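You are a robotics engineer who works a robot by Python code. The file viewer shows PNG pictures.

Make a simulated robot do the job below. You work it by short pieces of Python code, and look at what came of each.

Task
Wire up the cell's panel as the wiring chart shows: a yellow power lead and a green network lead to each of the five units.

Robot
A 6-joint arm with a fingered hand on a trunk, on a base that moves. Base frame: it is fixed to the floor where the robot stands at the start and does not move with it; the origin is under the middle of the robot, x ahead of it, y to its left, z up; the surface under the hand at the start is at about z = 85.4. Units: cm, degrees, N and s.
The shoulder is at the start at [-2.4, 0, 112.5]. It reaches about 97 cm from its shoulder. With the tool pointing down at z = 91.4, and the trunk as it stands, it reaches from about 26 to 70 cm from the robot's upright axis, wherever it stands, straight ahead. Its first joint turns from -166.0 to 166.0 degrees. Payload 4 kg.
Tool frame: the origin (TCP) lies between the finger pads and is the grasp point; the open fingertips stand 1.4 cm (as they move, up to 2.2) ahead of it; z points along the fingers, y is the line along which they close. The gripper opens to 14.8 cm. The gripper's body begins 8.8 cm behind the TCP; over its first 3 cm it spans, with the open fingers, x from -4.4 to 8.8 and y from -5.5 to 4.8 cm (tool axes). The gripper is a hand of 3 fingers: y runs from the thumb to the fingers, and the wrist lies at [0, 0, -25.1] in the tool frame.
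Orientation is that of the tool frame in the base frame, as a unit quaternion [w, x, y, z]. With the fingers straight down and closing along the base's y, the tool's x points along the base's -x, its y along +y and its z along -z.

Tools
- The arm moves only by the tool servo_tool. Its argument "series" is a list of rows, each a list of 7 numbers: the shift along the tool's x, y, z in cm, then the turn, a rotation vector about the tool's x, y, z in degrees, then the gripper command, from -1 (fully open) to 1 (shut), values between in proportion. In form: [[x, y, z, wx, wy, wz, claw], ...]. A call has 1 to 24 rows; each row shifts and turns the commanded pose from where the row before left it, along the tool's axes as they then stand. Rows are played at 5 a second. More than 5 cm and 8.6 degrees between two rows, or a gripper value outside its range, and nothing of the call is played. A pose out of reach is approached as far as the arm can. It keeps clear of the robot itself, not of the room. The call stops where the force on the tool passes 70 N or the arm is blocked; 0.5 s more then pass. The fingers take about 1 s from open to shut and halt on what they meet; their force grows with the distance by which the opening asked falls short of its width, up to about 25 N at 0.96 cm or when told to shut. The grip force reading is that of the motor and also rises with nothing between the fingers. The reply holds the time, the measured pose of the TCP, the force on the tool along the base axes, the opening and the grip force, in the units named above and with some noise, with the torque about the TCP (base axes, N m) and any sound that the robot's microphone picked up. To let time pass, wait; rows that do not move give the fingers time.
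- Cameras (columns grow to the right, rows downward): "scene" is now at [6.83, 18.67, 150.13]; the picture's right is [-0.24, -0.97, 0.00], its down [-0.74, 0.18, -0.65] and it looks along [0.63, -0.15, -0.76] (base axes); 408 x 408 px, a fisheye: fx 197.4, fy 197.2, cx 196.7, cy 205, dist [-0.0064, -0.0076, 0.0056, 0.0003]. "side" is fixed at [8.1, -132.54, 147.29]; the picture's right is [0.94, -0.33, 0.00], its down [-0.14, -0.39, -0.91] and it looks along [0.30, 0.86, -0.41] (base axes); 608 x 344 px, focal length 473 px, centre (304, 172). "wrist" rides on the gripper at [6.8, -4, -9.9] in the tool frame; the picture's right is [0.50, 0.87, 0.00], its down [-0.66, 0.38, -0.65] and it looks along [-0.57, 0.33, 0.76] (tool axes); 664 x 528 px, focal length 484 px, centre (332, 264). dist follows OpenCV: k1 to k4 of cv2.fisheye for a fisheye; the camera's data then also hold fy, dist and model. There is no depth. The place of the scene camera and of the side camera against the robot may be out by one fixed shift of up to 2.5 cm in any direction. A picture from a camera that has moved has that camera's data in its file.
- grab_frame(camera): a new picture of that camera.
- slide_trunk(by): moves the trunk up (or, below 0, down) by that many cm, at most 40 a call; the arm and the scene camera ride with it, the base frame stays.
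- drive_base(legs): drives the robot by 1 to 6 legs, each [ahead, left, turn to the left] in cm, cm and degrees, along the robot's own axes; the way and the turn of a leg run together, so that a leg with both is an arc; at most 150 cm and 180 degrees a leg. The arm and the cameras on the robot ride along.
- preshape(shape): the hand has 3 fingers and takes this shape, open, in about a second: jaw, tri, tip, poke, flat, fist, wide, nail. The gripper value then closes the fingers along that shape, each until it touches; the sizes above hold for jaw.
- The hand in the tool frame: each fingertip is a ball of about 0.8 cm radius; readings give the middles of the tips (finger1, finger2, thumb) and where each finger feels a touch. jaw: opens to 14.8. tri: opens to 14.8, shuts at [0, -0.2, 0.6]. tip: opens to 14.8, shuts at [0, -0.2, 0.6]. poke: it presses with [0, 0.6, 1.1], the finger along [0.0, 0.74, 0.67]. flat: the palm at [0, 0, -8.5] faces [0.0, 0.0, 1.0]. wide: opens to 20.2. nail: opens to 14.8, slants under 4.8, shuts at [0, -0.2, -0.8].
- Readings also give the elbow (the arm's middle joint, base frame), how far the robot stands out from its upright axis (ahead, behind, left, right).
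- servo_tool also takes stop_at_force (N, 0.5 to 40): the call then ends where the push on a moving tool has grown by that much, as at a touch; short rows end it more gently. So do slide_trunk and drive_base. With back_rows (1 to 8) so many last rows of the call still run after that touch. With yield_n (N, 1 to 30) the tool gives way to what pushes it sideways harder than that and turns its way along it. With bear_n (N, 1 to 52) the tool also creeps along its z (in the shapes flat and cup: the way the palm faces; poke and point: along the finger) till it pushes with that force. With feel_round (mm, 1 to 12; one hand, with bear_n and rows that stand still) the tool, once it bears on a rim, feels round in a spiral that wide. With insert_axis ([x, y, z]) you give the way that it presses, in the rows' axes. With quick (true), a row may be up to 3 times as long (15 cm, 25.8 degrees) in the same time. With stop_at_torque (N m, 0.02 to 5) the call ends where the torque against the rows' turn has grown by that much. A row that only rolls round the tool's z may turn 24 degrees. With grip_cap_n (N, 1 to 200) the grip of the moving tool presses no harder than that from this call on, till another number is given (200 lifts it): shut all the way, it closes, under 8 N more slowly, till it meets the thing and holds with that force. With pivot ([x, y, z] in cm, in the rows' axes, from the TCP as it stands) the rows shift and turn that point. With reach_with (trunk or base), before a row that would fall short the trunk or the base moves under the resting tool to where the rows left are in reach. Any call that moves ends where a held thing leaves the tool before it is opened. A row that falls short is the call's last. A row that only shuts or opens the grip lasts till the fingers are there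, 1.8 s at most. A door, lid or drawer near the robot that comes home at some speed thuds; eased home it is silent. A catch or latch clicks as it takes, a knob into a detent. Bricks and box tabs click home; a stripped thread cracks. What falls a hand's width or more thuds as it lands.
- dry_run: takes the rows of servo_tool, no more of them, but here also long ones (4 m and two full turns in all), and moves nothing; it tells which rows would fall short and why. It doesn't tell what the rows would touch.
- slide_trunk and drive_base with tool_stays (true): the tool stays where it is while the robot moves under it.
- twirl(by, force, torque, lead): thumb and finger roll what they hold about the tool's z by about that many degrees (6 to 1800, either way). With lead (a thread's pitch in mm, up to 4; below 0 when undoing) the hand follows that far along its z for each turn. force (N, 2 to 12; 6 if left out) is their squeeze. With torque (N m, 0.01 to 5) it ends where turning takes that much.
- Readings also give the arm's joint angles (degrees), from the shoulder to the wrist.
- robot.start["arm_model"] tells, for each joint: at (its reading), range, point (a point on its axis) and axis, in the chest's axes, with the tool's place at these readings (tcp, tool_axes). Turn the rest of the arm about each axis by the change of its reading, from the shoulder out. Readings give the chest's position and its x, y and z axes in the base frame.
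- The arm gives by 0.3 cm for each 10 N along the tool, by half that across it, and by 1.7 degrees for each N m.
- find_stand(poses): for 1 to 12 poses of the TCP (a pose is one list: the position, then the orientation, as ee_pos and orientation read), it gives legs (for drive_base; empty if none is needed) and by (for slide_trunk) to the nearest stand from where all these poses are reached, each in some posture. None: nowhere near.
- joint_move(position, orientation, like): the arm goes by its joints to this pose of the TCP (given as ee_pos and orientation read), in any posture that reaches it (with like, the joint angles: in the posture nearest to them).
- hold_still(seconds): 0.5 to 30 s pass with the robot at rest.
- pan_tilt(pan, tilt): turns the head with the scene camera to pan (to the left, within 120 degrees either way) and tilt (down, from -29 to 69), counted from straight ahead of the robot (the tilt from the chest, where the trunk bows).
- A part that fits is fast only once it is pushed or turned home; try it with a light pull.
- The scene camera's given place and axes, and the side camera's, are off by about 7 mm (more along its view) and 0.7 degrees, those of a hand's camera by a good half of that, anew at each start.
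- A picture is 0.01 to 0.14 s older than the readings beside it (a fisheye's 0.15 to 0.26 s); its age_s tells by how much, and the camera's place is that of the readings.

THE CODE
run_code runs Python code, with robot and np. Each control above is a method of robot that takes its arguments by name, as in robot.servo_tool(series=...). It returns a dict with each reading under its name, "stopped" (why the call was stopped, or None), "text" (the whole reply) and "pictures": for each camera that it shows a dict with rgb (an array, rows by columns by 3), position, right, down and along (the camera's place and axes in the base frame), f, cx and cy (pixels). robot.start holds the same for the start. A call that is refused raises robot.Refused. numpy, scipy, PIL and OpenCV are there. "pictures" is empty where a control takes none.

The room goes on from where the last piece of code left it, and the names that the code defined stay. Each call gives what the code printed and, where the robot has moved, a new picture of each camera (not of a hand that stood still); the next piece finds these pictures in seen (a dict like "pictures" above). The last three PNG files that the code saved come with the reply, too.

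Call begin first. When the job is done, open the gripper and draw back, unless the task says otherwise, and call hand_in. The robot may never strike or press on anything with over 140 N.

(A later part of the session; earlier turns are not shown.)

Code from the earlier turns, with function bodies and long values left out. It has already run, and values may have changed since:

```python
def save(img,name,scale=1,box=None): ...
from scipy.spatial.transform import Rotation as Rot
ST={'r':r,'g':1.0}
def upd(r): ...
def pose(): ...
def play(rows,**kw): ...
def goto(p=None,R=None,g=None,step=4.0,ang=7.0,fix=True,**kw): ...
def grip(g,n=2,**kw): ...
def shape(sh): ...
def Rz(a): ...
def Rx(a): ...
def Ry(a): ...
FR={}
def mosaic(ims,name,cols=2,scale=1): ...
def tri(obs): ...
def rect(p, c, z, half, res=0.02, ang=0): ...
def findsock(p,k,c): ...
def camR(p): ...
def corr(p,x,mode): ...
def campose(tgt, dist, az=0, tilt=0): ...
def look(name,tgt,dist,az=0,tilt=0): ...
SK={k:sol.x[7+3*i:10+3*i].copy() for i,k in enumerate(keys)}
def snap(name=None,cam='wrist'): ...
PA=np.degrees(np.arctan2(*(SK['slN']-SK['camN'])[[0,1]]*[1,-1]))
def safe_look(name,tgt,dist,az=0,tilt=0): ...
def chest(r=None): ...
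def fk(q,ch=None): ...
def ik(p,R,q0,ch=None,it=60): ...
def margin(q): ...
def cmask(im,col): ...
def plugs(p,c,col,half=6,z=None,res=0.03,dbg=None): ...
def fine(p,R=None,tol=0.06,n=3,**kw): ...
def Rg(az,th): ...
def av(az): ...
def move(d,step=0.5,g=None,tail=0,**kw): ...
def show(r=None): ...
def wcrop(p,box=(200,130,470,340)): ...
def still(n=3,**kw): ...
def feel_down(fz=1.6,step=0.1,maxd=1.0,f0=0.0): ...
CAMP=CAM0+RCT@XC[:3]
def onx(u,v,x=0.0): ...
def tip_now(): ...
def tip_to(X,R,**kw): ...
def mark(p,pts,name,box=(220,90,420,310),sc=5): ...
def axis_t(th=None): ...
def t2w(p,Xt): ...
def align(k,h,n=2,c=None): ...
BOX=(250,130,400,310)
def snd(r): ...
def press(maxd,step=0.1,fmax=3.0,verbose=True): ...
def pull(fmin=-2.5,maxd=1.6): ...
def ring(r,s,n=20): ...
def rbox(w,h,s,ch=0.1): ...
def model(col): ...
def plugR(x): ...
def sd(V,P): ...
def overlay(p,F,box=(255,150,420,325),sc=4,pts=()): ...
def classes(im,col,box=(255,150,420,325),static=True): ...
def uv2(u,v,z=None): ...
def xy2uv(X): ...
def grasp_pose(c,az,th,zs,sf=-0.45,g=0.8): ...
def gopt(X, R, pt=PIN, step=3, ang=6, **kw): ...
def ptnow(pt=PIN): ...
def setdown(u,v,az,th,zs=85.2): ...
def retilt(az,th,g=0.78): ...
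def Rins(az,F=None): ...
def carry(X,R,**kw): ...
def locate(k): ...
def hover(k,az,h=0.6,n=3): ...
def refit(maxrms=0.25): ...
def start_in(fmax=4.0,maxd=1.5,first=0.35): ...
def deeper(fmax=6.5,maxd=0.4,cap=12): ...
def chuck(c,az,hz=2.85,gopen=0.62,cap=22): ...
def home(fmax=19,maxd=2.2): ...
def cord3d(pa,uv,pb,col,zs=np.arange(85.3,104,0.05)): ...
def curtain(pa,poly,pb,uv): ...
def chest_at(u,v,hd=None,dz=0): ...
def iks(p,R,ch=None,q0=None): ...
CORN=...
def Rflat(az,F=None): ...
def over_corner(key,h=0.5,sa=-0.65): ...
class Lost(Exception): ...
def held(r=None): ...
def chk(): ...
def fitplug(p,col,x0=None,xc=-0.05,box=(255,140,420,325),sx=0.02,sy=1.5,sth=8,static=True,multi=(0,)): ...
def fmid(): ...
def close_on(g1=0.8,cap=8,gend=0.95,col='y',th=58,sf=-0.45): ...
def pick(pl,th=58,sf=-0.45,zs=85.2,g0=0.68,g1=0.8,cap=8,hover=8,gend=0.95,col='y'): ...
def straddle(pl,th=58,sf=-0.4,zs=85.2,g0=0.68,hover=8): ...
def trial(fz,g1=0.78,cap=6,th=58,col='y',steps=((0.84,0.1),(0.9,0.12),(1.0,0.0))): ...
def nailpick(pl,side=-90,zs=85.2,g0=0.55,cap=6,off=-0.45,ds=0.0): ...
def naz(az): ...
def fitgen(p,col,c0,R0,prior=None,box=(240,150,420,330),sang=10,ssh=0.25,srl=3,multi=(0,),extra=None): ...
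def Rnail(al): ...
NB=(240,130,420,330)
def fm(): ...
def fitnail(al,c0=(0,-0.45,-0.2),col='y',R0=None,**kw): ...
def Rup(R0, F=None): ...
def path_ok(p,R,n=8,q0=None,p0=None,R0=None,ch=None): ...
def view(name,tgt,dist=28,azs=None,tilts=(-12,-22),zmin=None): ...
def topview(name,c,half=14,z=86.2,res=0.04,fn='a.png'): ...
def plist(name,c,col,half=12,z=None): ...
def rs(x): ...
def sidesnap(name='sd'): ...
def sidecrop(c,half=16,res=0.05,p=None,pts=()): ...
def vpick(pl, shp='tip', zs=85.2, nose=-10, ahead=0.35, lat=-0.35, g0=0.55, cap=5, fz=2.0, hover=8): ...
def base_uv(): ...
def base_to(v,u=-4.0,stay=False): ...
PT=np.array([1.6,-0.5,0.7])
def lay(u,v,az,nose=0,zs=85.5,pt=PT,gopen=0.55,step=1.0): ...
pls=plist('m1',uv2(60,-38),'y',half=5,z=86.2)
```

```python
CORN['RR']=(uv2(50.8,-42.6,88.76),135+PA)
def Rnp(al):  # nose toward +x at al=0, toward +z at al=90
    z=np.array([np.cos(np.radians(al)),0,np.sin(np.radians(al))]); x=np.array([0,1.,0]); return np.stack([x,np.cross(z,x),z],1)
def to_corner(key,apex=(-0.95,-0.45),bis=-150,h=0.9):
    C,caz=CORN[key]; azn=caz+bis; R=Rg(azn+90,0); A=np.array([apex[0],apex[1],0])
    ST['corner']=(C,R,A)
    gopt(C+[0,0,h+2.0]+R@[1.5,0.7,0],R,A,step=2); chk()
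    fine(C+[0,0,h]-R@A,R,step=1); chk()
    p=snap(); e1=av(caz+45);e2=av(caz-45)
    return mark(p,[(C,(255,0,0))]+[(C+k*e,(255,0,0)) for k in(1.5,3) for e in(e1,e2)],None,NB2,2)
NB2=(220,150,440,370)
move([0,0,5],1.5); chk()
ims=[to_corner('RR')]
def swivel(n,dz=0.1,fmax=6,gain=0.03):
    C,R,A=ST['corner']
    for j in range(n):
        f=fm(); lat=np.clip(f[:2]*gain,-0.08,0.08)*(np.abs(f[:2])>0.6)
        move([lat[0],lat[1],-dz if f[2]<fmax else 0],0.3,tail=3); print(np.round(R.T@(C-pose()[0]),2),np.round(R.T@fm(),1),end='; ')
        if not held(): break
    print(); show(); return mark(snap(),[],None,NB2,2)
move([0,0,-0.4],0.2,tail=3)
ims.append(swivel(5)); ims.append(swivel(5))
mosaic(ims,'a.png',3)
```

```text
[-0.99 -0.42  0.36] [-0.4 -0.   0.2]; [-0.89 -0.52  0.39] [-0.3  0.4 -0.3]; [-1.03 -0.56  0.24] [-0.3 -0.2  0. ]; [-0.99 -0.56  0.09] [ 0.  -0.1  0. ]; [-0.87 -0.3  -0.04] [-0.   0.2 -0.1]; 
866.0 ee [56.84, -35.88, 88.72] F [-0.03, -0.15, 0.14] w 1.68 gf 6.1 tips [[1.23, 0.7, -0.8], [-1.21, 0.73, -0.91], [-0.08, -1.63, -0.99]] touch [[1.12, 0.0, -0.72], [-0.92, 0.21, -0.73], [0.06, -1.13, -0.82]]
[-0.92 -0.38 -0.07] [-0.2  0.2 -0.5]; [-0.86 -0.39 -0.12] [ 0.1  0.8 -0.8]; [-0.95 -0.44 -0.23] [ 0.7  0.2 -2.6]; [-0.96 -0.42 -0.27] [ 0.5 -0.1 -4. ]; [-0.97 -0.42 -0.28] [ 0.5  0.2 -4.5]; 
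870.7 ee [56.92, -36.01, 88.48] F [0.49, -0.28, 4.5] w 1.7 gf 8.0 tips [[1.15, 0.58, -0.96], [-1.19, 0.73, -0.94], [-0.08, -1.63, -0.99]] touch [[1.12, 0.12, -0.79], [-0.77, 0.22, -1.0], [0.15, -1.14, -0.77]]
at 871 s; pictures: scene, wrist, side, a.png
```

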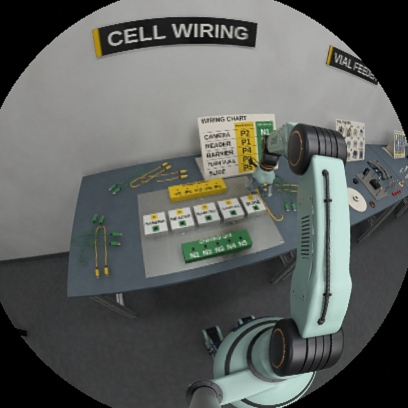

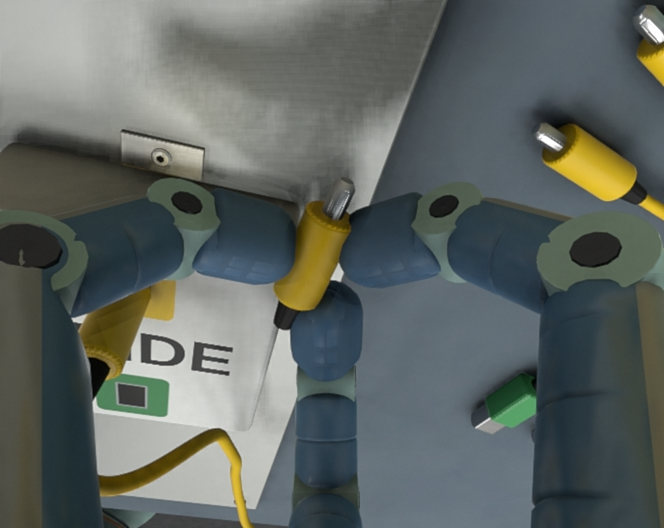

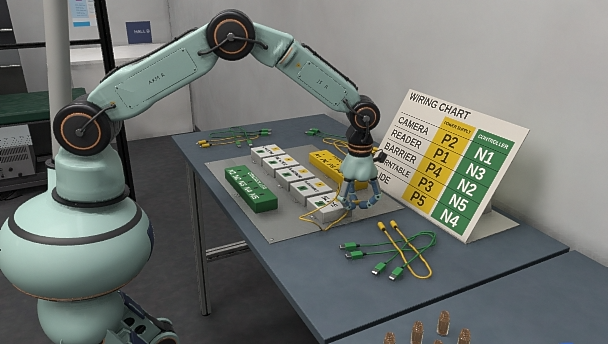

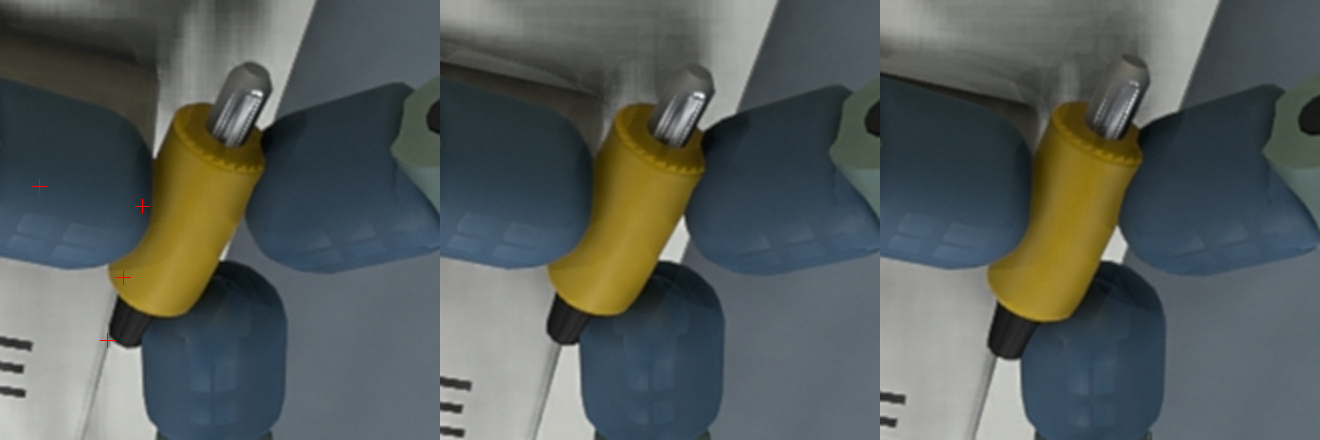

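```python
grip(1.0,2,grip_cap_n=6)
ims=[]
for i in range(3):
    ims.append(swivel(4,fmax=7))
    if not held(): break
mosaic(ims,'a.png',3)
```

```text
[-1.06 -0.35 -0.54] [ 0.5 -0.6 -4.4]; [-1.03 -0.27 -0.64] [ 0.3 -1.  -4. ]; [-1.11 -0.5  -0.65] [ 0.6  0.1 -2.5]; [-0.93 -0.41 -0.81] [ 0.7  0.2 -2.4]; 
875.1 ee [56.88, -35.99, 87.95] F [0.66, -0.3, 2.37] w 1.55 gf 5.9 tips [[0.99, 0.69, -0.89], [-1.01, 0.82, -1.04], [-0.05, -1.58, -0.99]] touch [[0.82, 0.1, -0.77], [-0.63, 0.34, -1.09], [0.08, -0.99, -0.92]]
[-0.9  -0.5  -0.95] [ 0.9  1.  -1.8]; [-1.02 -0.4  -1.03] [ 0.6  0.1 -0.2]; [-0.98 -0.51 -1.32] [0.1 0.4 0.2]; [-0.98 -0.51 -1.32] [ 0.2 -0.1 -0. ]; 
878.7 ee [56.92, -36.1, 87.44] F [0.2, 0.11, 0.04] w 1.29 gf 4.2 tips [[0.99, 0.69, -0.89], [-1.04, 0.67, -0.89], [-0.08, -1.59, -0.82]] touch [[0.92, 0.08, -0.82], [-0.53, 0.26, -0.93], [0.22, -1.1, -1.0]]
[-0.97 -0.42 -1.39] [ 0.3 -0.3  0.4]; [-1.04 -0.34 -1.57] [0.2 0.6 0.1]; [-1.   -0.42 -1.64] [0.1 0.5 0.1]; [-1.05 -0.47 -1.73] [-0.3  0.1  0.1]; 
882.3 ee [56.99, -36.07, 87.03] F [-0.27, -0.1, -0.06] w 1.3 gf 4.3 tips [[0.99, 0.69, -0.89], [-1.02, 0.68, -0.91], [-0.08, -1.59, -0.82]] touch [[0.9, -0.01, -0.69], [-0.56, 0.29, -0.89], [0.25, -1.06, -0.85]]
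at 882 s; pictures: scene, wrist, side, a.png
```

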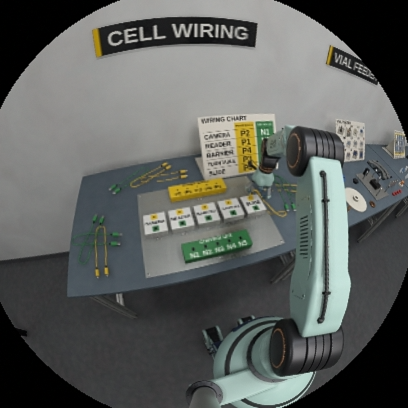

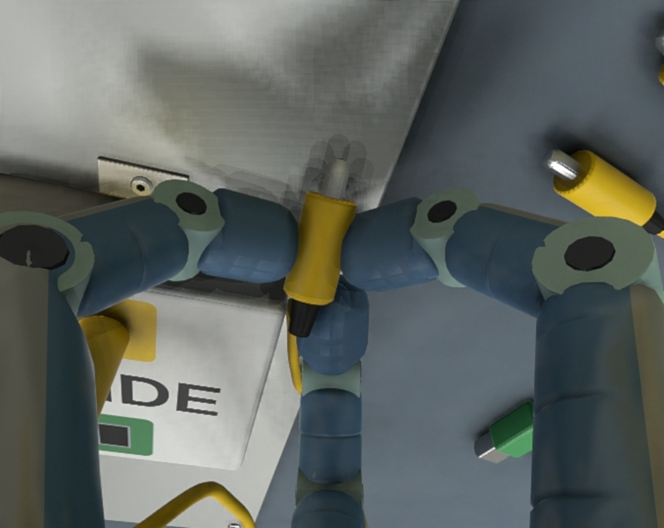

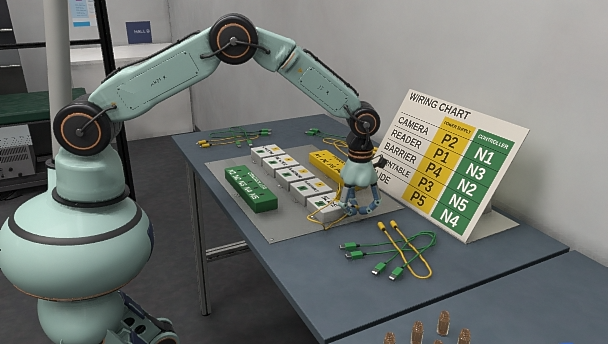

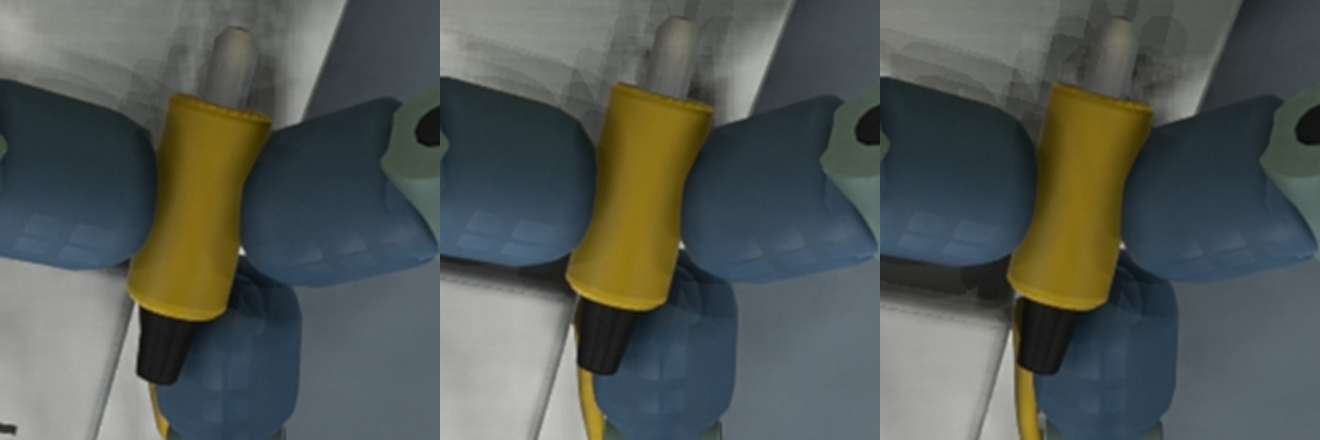

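```python
import inspect
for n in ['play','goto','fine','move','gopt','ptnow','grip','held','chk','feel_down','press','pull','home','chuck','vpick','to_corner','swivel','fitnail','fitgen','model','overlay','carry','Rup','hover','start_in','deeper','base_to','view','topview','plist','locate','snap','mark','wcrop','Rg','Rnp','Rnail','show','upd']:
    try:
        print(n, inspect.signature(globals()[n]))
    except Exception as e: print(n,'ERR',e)
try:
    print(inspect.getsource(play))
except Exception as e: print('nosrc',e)
p=snap('wrist'); save(p['rgb'],'w.png') if False else None
print(p.keys())
print(NB,NB2,BOX)
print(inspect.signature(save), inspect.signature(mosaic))
```

```text
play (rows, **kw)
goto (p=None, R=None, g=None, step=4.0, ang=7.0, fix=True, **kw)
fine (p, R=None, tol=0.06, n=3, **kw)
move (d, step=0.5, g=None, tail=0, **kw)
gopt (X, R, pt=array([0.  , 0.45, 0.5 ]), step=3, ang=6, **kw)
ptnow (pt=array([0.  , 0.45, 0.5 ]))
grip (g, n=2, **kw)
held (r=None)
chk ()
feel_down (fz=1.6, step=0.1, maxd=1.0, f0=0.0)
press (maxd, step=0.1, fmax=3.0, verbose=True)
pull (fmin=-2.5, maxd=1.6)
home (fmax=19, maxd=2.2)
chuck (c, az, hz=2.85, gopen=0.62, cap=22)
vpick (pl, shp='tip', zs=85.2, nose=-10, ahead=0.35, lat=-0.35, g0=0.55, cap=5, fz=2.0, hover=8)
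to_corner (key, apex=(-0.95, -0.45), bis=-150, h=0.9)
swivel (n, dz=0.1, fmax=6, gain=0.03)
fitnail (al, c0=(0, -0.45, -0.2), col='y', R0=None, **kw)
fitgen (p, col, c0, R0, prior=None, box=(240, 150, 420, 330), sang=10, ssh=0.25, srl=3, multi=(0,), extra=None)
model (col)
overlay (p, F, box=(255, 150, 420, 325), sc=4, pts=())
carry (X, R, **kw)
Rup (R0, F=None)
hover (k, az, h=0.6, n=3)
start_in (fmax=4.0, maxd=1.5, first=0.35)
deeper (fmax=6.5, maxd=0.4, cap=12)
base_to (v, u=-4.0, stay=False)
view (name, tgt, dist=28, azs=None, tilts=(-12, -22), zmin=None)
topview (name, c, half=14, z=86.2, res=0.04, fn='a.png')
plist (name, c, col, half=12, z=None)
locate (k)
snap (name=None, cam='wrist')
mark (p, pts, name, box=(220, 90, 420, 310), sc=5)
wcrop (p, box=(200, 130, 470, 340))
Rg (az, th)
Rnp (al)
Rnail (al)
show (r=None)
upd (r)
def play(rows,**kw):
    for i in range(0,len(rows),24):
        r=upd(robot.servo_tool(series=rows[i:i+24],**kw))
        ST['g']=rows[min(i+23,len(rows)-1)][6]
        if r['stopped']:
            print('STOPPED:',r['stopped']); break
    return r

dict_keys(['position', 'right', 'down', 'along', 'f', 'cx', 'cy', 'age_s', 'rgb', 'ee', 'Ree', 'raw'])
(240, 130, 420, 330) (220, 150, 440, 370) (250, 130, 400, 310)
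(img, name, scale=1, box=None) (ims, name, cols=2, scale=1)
at 882 s; pictures: none, as the robot has not moved
```

```python
p=snap('now'); s=snap(None,'scene'); sd_=snap(None,'side')
save(p['rgb'],'a.png'); save(mark(p,[],None,NB2,4),'b.png'); save(sd_['rgb'],'c.png',2)
print(ST['corner'], ST['F'])
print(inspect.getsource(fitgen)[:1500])
```

```text
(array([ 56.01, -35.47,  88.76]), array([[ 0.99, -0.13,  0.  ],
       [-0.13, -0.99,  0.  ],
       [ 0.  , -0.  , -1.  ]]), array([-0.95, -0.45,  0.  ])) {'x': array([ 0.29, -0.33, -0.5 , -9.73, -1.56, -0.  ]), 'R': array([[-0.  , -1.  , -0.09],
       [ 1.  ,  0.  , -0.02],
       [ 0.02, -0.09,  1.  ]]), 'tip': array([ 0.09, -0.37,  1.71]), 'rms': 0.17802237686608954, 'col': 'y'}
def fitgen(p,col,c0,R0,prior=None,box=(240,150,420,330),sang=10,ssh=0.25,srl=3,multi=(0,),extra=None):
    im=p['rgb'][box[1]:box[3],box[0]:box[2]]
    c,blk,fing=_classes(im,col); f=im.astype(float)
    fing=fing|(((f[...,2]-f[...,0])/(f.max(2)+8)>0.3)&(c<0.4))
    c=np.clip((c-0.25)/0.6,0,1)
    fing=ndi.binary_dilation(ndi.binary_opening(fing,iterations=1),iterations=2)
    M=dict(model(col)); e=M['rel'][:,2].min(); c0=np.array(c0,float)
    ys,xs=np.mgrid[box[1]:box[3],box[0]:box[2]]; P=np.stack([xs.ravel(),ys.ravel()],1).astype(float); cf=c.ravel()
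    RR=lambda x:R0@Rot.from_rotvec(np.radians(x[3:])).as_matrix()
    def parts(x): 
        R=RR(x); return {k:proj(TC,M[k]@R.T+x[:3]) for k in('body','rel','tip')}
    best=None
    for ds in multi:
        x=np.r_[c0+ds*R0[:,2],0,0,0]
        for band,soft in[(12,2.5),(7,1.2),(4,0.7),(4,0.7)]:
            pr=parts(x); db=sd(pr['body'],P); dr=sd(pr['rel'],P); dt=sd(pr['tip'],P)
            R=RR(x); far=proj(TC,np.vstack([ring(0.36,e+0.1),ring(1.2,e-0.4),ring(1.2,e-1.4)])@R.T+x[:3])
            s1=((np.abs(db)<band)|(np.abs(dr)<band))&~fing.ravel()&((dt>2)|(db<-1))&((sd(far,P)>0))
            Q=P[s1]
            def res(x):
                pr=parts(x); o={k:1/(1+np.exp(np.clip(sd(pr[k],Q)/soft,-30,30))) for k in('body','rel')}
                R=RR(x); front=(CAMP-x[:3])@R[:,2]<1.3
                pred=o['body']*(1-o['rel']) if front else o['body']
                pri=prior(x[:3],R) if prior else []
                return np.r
at 882 s; pictures: a.png, b.png, c.png
```

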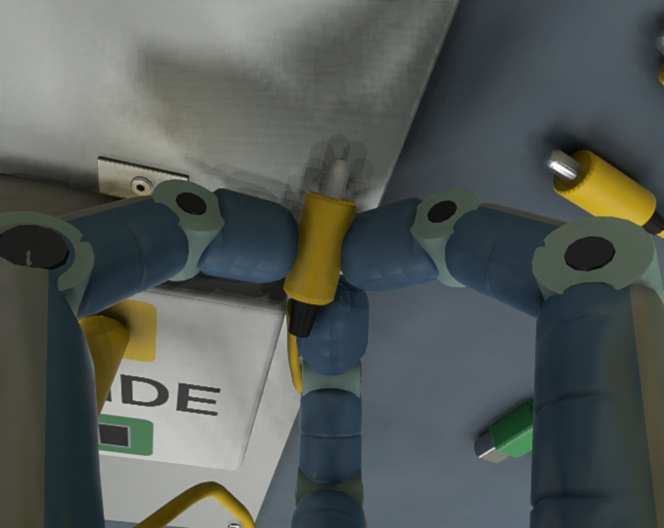

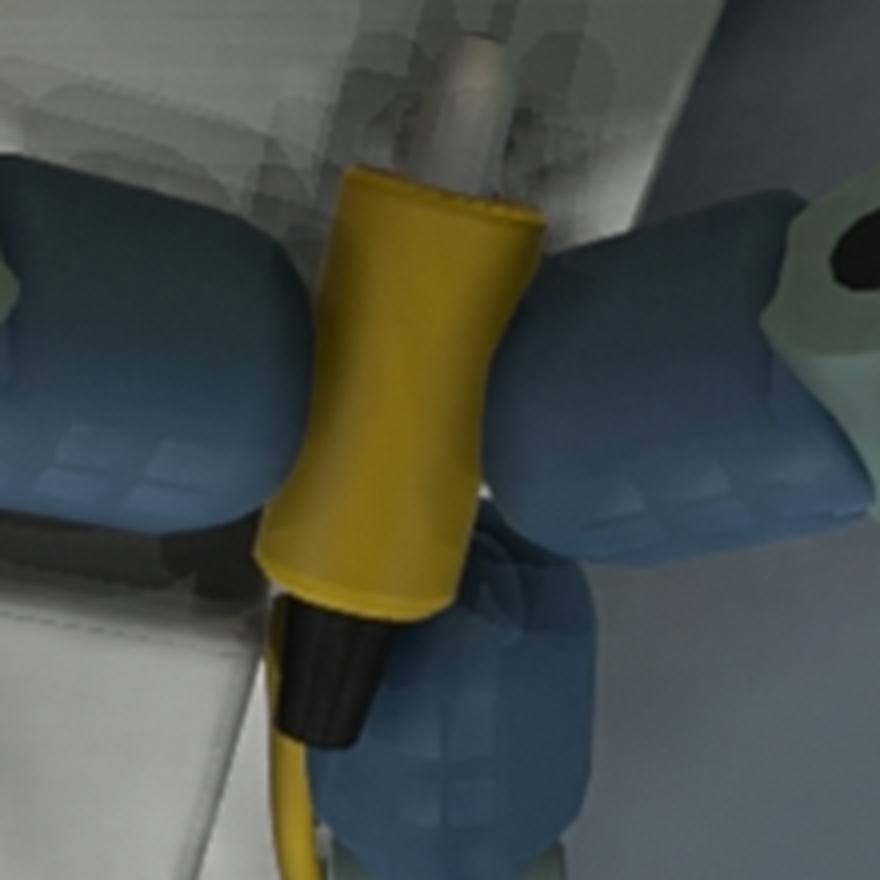

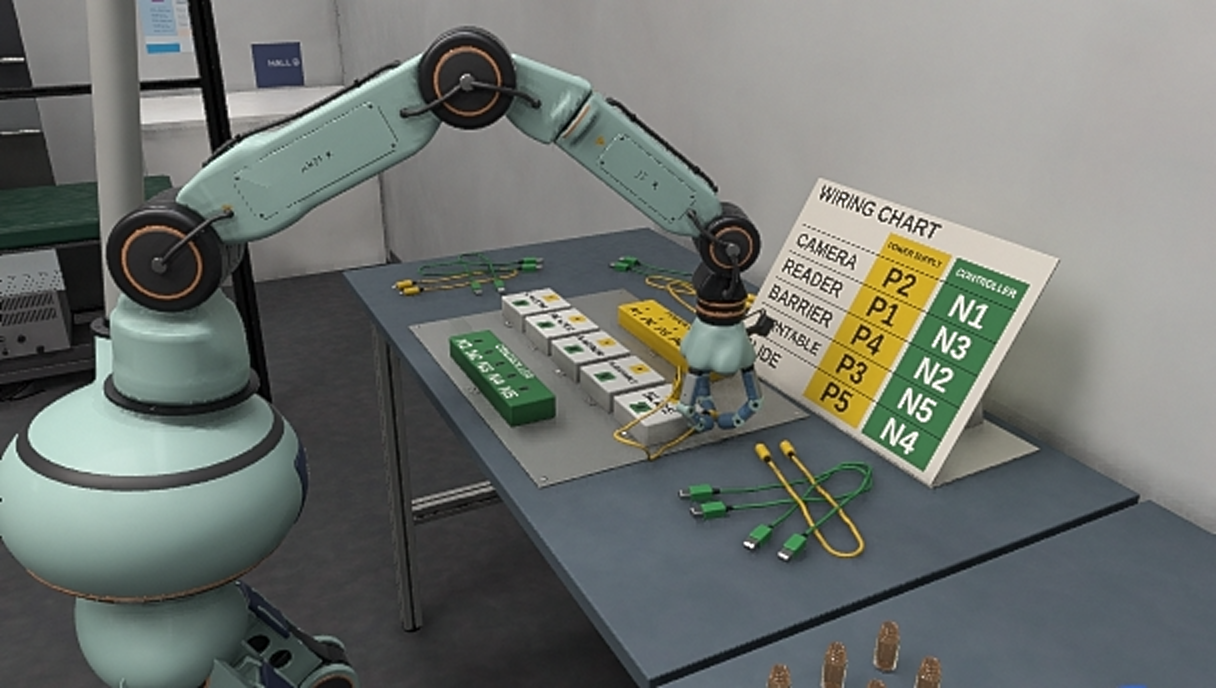

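```python
p0,R0=pose()
move(R0@[0.6,0,0]+[0,0,1.0],0.3,tail=1); chk()
move([0,0,4.0],0.8,tail=2); chk()
Rw=Rg(PA+90,0)
print(Rw[:,0])
goto(uv2(54.5,-27.5,93.0),Rw,step=1.5); still(2); chk(); show()
ims=[fitnail(40,R0=Rnp(40),c0=(0.1,-0.45,-0.4))]
mosaic(ims,'a.png',1)
```

```text
[0.99 0.13 0.  ]
888.2 ee [57.51, -20.17, 92.81] F [-0.05, -0.15, 0.28] w 1.3 gf 4.3 tips [[0.99, 0.69, -0.89], [-1.02, 0.68, -0.91], [-0.08, -1.59, -0.82]] touch [[0.94, 0.12, -0.8], [-0.49, 0.31, -0.94], [0.18, -1.13, -0.94]]
c [ 0.67 -0.58 -0.98] axis [ 0.59 -0.04  0.81] off z 36.1 tip [ 1.98 -0.67  0.82] rms 0.33
at 888 s; pictures: scene, wrist, side, a.png
```

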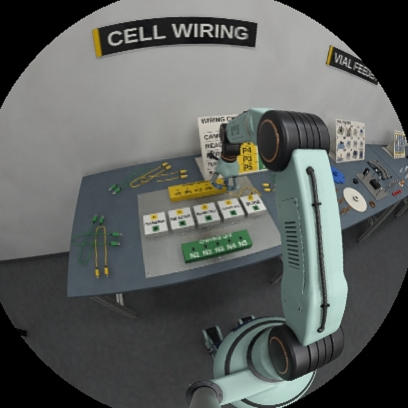

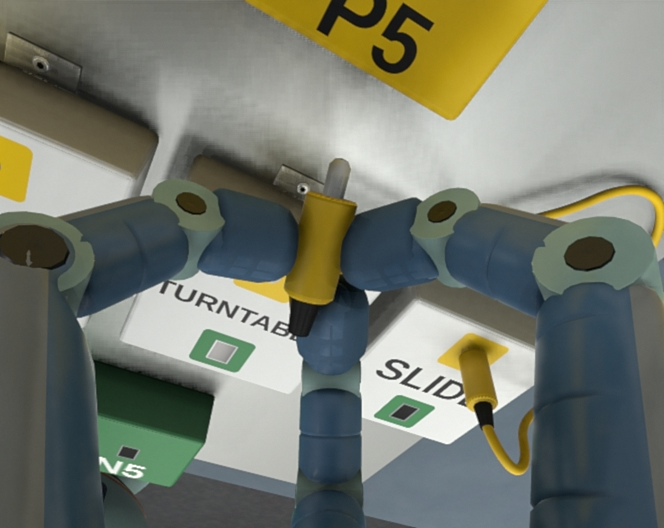

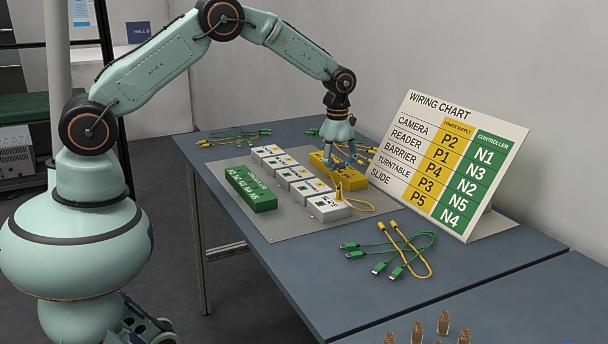

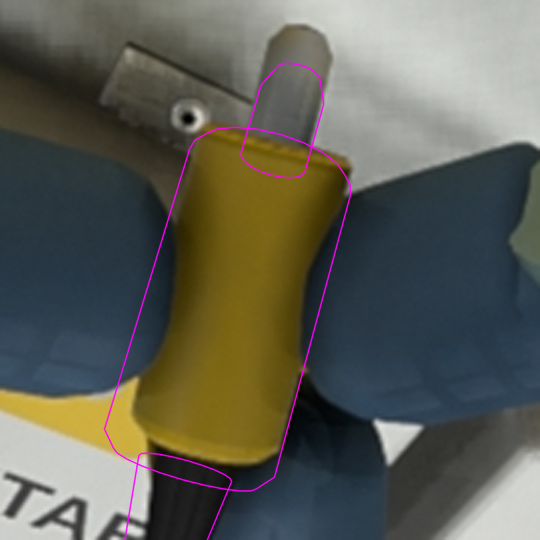

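```python
def Rtilt(R,b): return R@Rot.from_rotvec([0,np.radians(-b),0]).as_matrix()   # +x side goes down for b>0
Rt=Rtilt(Rw,20); print(Rt[:,0])
def push(n,d,st=0.2,fmax=5):
    out=[]
    for j in range(n):
        move(d*st,0.3,tail=3); f=fm(); out.append('%.2f:%s'%(xy2uv(pose()[0])[0],np.round([f@d,f[2]],1)))
        if -f@d>fmax or not held(): break
    print('; '.join(out)); show(); return mark(snap(),[],None,NB2,2)
goto(uv2(54.8,-27.5,91.5),Rt,step=1); fine(uv2(54.8,-27.5,88.76+0.55),Rt,step=0.6,stop_at_force=4); still(3); show()
p=snap(); ims=[mark(p,[(uv2(57.5,v,88.76),(255,0,0)) for v in(-26,-27,-28,-29)],None,NB2,2)]
ims.append(push(5,av(PA)))
ims.append(push(3,av(PA)))
mosaic(ims,'a.png',3)
```

```text
[ 0.93  0.12 -0.34]
893.1 ee [57.97, -19.82, 89.32] F [-0.19, 0.04, 0.09] w 1.19 gf 3.8 tips [[0.9, 0.67, -0.92], [-1.04, 0.7, -0.92], [-0.08, -1.59, -0.82]] touch [[0.67, 0.06, -0.81], [-0.48, 0.27, -0.97], [0.07, -1.01, -0.85]]
55.08:[0.4 0.1]; 55.18:[-0.1  0. ]; 55.37:[-0.1  0.1]; 55.61:[-1.4  0.2]; 55.81:[-1.9  0.1]
897.7 ee [58.94, -19.58, 89.4] F [-1.84, -0.56, 0.07] w 1.11 gf 4.1 tips [[0.9, 0.67, -0.92], [-0.89, 0.76, -0.85], [-0.05, -1.55, -0.67]] touch [[0.68, 0.13, -0.48], [-0.52, 0.25, -0.99], [0.19, -1.13, -0.72]]
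55.86:[-3.5  1.4]; 56.20:[-1.7  1. ]; 56.40:[-1.3  1. ]
900.4 ee [59.55, -19.73, 89.25] F [-1.35, 0.17, 1.01] w 0.86 gf 5.9 tips [[0.64, 0.82, -0.92], [-0.71, 0.49, -0.94], [-0.05, -1.55, -0.67]] touch [[0.49, 0.21, -0.52], [-0.32, 0.14, -1.15], [0.18, -1.03, -0.6]]
at 900 s; pictures: scene, wrist, side, a.png
```

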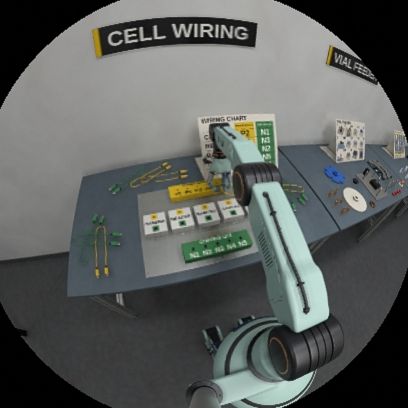

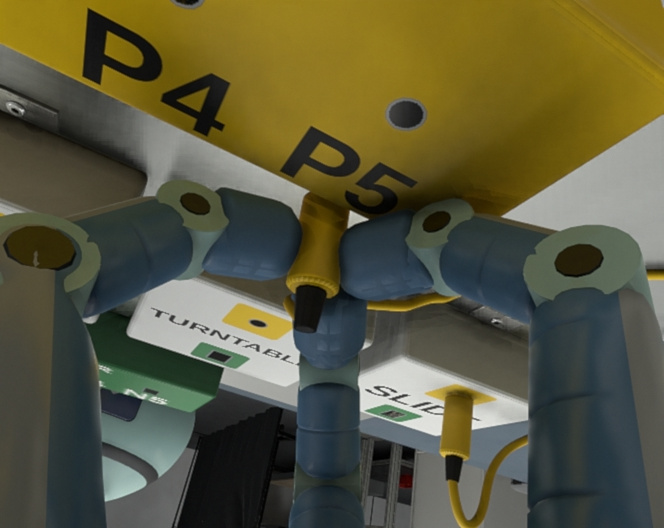

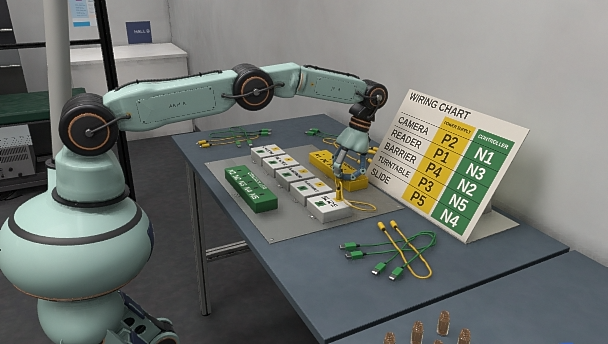

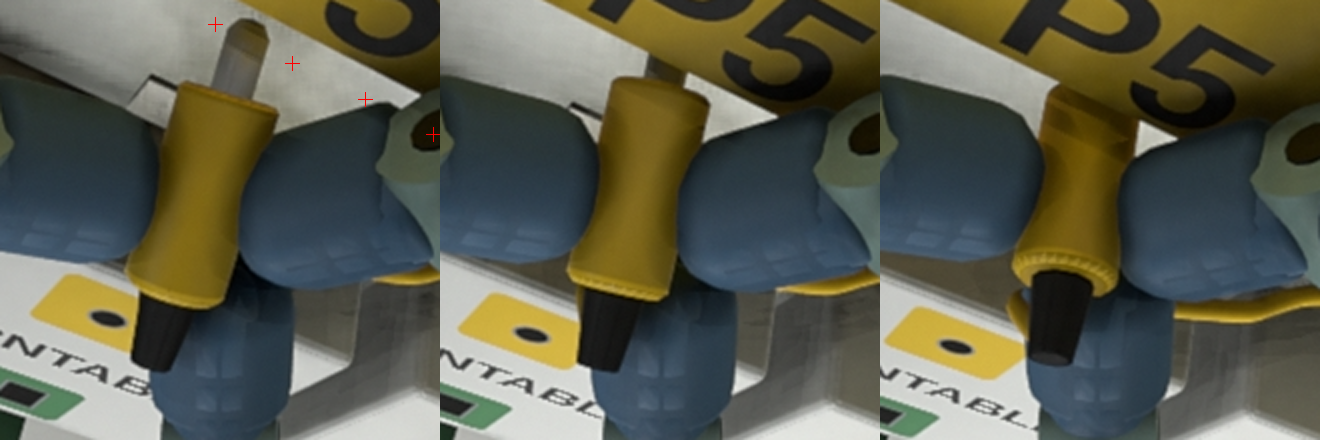

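```python
move(-av(PA)*1.2,0.3,tail=1); chk()
goto(uv2(54.2,-29.5,91.5),Rw,step=0.8,ang=4); still(2); show(); chk()
ims=[fitnail(65,R0=Rnp(65),c0=(0.0,-0.4,-0.6)), mark(FR['n1'],[],None,(240,150,420,330),3)]
mosaic(ims,'a.png',2)
```

```text
903.5 ee [57.86, -22.04, 91.53] F [0.05, 0.15, -0.06] w 0.83 gf 6.1 tips [[0.8, 0.8, -0.85], [-0.71, 0.49, -0.94], [0.03, -1.51, -0.72]] touch [[0.5, 0.36, -0.62], [-0.31, 0.32, -1.11], [0.22, -0.97, -0.77]]
c [ 0.16 -0.18  0.16] axis [ 0.51 -0.13  0.85] off z 31.7 tip [ 1.29 -0.46  2.05] rms 0.26
at 904 s; pictures: scene, wrist, side, a.png
```

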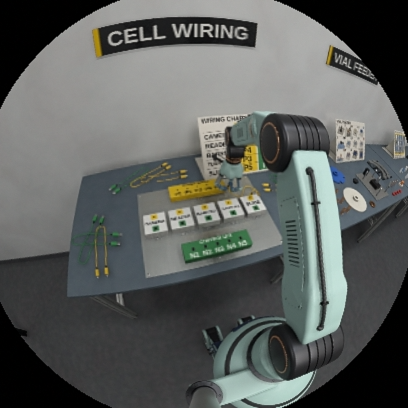

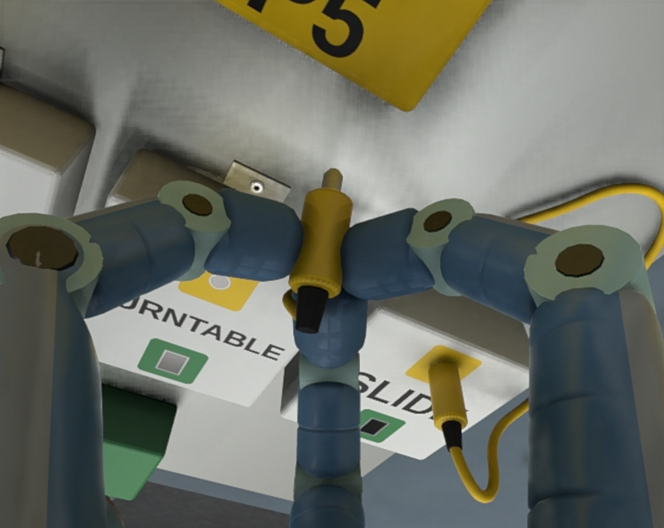

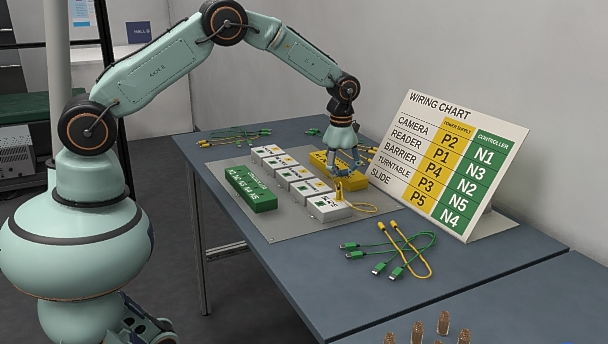

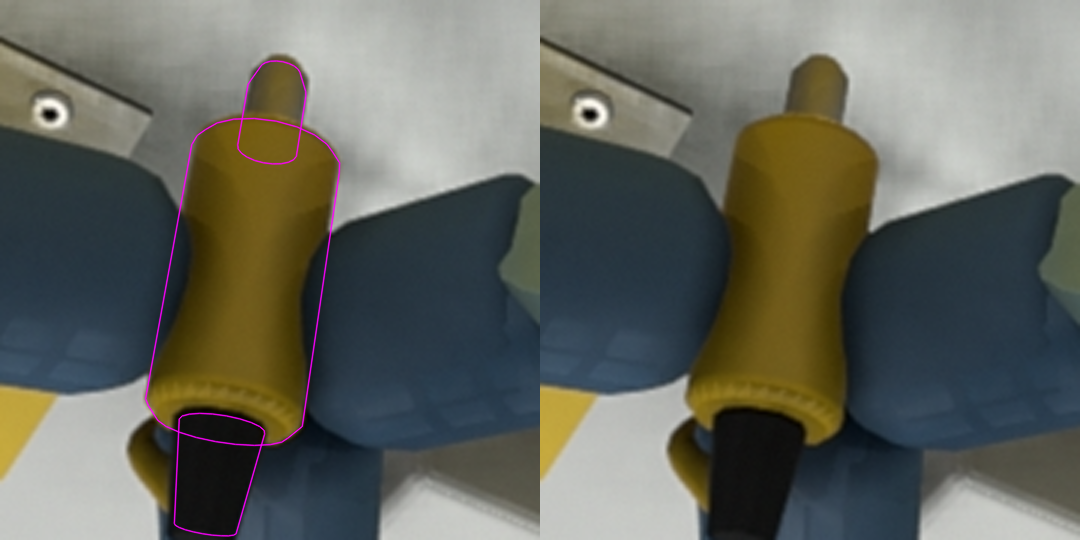

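```python
def tprior(w=6):
    T=[np.array(t) for t in ST['r']['touch'] if t is not None]
    def pr(c,R):
        a=R[:,2]; return [w*(np.linalg.norm(np.cross(t-c,a))-0.66) for t in T]
    return pr
fine(uv2(55.2,-27.5,88.76+1.05),Rw,step=0.7,stop_at_force=4); still(3)
ims=[push(5,av(PA))]
ims.append(push(3,av(PA)))
ims.append(push(2,av(PA)))
mosaic(ims,'a.png',3)
```

```text
55.51:[-0.1 -0.2]; 55.60:[-0.2 -0.3]; 55.90:[ 0.1 -0.1]; 56.07:[-0.3  0.3]; 56.14:[-1.7  0.1]
912.0 ee [59.3, -19.8, 89.72] F [-1.67, -0.21, 0.1] w 0.82 gf 4.7 tips [[0.68, 0.85, -0.84], [-0.59, 0.52, -1.03], [0.03, -1.51, -0.72]] touch [[0.53, 0.29, -0.61], [-0.22, 0.23, -1.15], [0.18, -1.04, -0.72]]
56.36:[-1.3  0.2]; 56.66:[-1.1 -0. ]; 56.85:[-1.8  0.3]
915.1 ee [60.02, -19.86, 89.7] F [-1.82, 0.39, 0.32] w 0.73 gf 4.2 tips [[0.72, 0.88, -0.82], [-0.58, 0.39, -1.02], [0.03, -1.51, -0.72]] touch [[0.45, 0.25, -0.47], [-0.19, 0.11, -1.02], [0.25, -1.07, -0.52]]
56.97:[-2.8  2.7]; 57.20:[-4.1  1.3]
916.9 ee [60.35, -19.66, 89.85] F [-4.0, -0.99, 1.33] w 0.74 gf 5.9 tips [[0.7, 0.94, -0.95], [-0.58, 0.39, -1.02], [0.03, -1.51, -0.72]] touch [[0.53, 0.27, -0.44], [-0.22, -0.01, -0.41], [0.15, -0.89, -0.6]]
at 917 s; pictures: scene, wrist, side, a.png
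```

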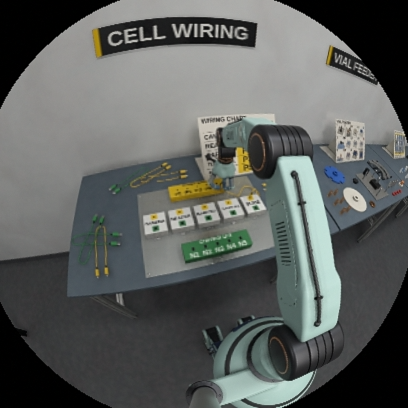

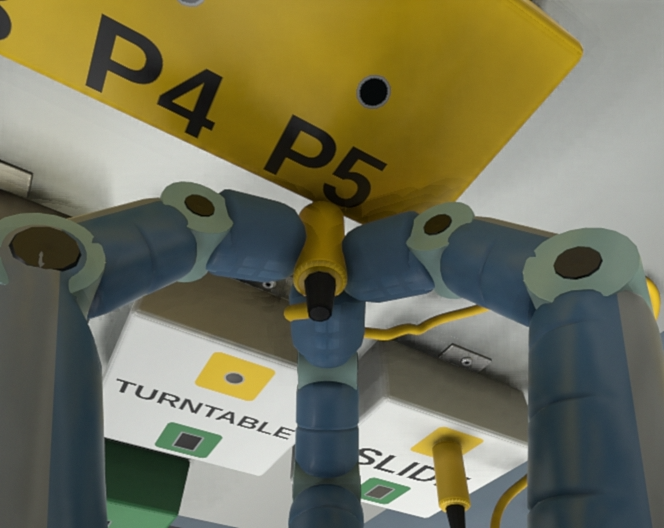

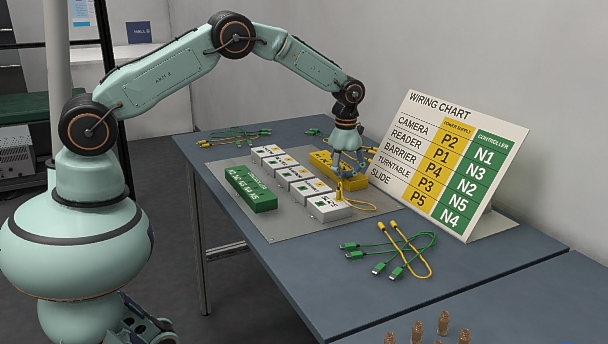

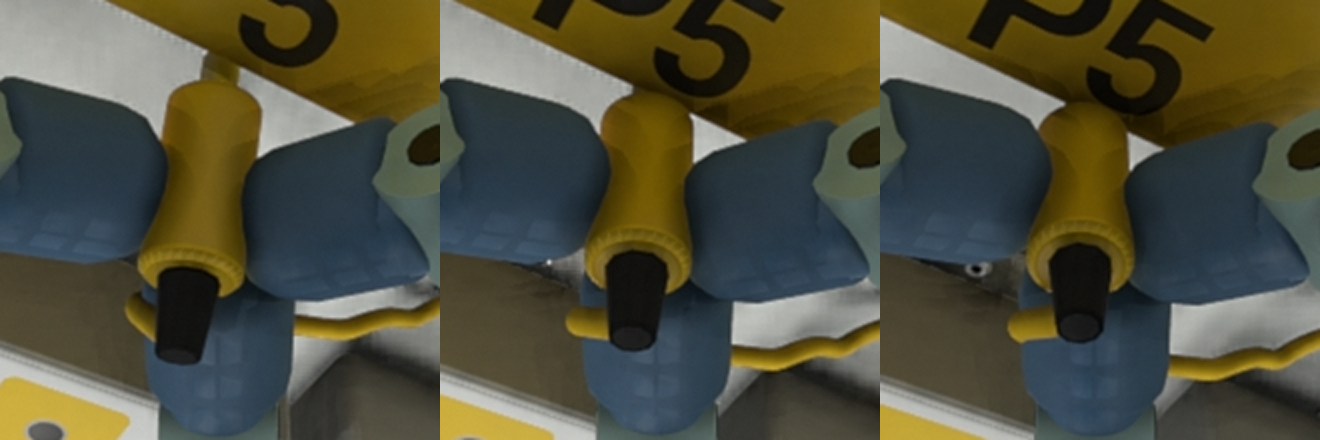

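```python
move(-av(PA)*0.8,0.2,tail=1); chk()
goto(uv2(55.0,-29.5,92.2),Rw,step=0.8,ang=4); still(2); show(); chk()
ims=[fitnail(88,R0=Rnp(88),c0=(0.1,-0.3,-0.4)), fitnail(88,R0=Rnp(88),c0=(0.1,-0.3,-0.4),prior=tprior()), mark(FR['n1'],[],None,(240,150,420,330),3)]
mosaic(ims,'a.png',3)
```

```text
920.1 ee [58.5, -21.84, 92.26] F [-0.28, -0.44, -0.17] w 0.74 gf 6.2 tips [[0.67, 0.87, -0.81], [-0.58, 0.39, -1.02], [0.03, -1.51, -0.72]] touch [[0.55, 0.26, -0.48], [-0.24, 0.12, -0.64], [0.21, -0.93, -0.63]]
c [-0.03 -0.09  0.25] axis [ 0.07 -0.04  1.  ] off z 4.5 tip [ 0.12 -0.18  2.47] rms 0.24
c [ 0.03 -0.12  0.16] axis [ 0.05 -0.04  1.  ] off z 3.8 tip [ 0.15 -0.21  2.38] rms 0.24
at 921 s; pictures: scene, wrist, side, a.png
```

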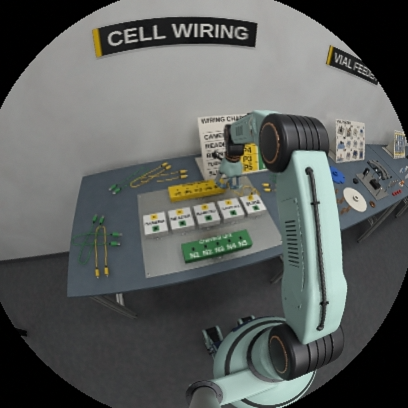

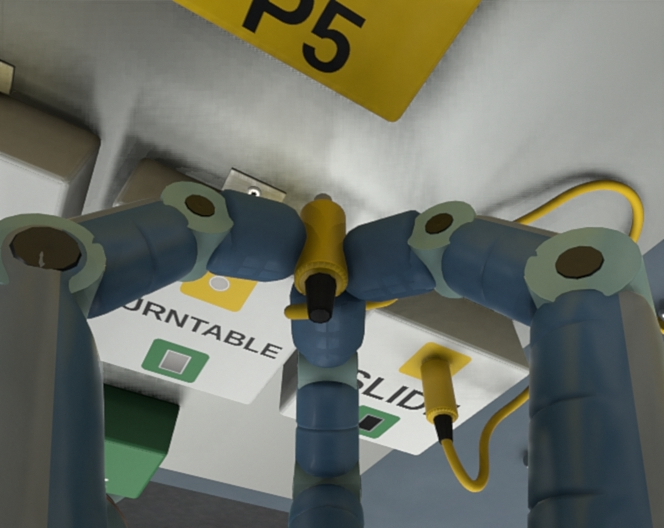

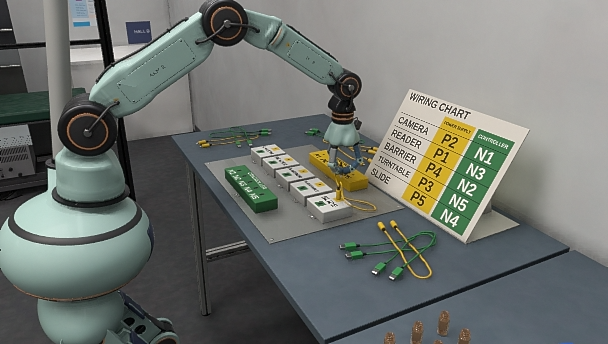

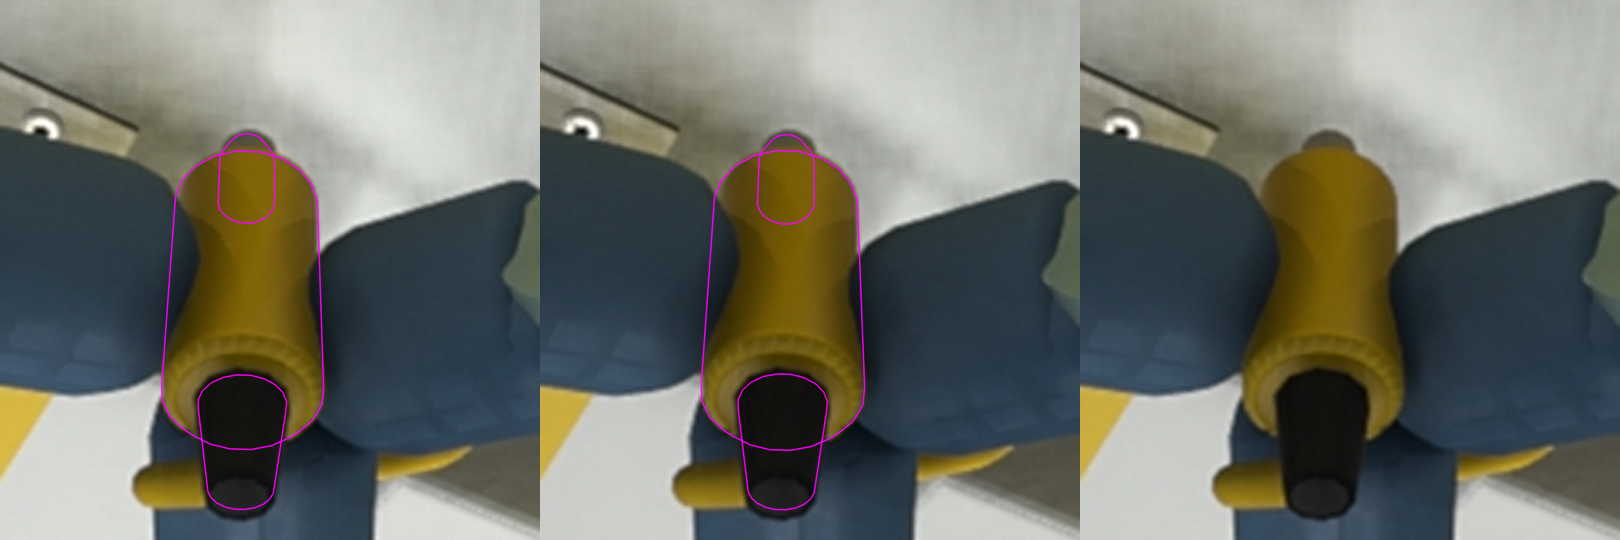

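```python
def tcorr(F,rad=0.65):
    # slide the fitted plug along the viewing ray so that it agrees with the finger touches
    T=[np.array(t) for t in ST['r']['touch'] if t is not None]; a=F['R'][:,2]; c=F['x'][:3]
    ks=np.arange(0.90,1.03,0.002); cost=[sum((np.linalg.norm(np.cross(t-(CAMP+k*(c-CAMP)),a))-rad)**2 for t in T)+((k-0.965)/0.03*0.08)**2 for k in ks]
    k=ks[int(np.argmin(cost))]; return k, CAMP+k*(F['tip']-CAMP), CAMP+k*(c-CAMP)
k,T,c=tcorr(ST['F']); print(k,T,c); ST['T']=T
def above(key,R=None,h=1.8):
    R=Rup(pose()[1] if R is None else R); T=ST['T']
    z=max(ptnow(T)[2],88.76+h); P=ptnow(T)
    if P[2]<88.76+h-0.1: gopt([P[0],P[1],z],pose()[1],T,step=1); chk()
    gopt(np.r_[SK[key][:2],z],R,T,step=1.5); chk()
    fine(SK[key]+[0,0,h]-R@T,R,step=1); still(2)
    p,c=locate(key); print('socket off',None if c is None else c-SK[key]); ST['c']=c
    return overlay(p,ST['F'],(240,110,410,310),3,[(c,(255,0,0))] if c is not None else [])
ims=[above('P5')]
def sight(back=0.9):
    p0,R=pose(); T=ST['T']; d=R@(T-CAMP); d/=np.linalg.norm(d); ST['d']=d
    fine(ST['c']-d*back-R@T-[0,0,0.08],R,step=0.5,stop_at_force=4,tol=0.04); still(2)
    p=snap(); return overlay(p,ST['F'],(240,110,410,310),3,[(ST['c'],(255,0,0))])
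ims.append(sight()); ims.append(mark(snap(),[],None,(240,110,410,310),3)); show()
mosaic(ims,'a.png',3)
```

```text
0.9600000000000001 [ 0.44 -0.36  1.89] [ 0.32 -0.27 -0.24]
socket off [ 0.01  0.1  -0.  ]
929.3 ee [64.33, -18.34, 91.45] F [-0.14, -0.22, -0.06] w 0.74 gf 6.4 tips [[0.67, 0.87, -0.81], [-0.58, 0.39, -1.02], [0.12, -1.39, -0.7]] touch [[0.53, 0.29, -0.51], [-0.2, 0.09, -0.7], [0.16, -0.91, -0.57]]
at 929 s; pictures: scene, wrist, side, a.png
```

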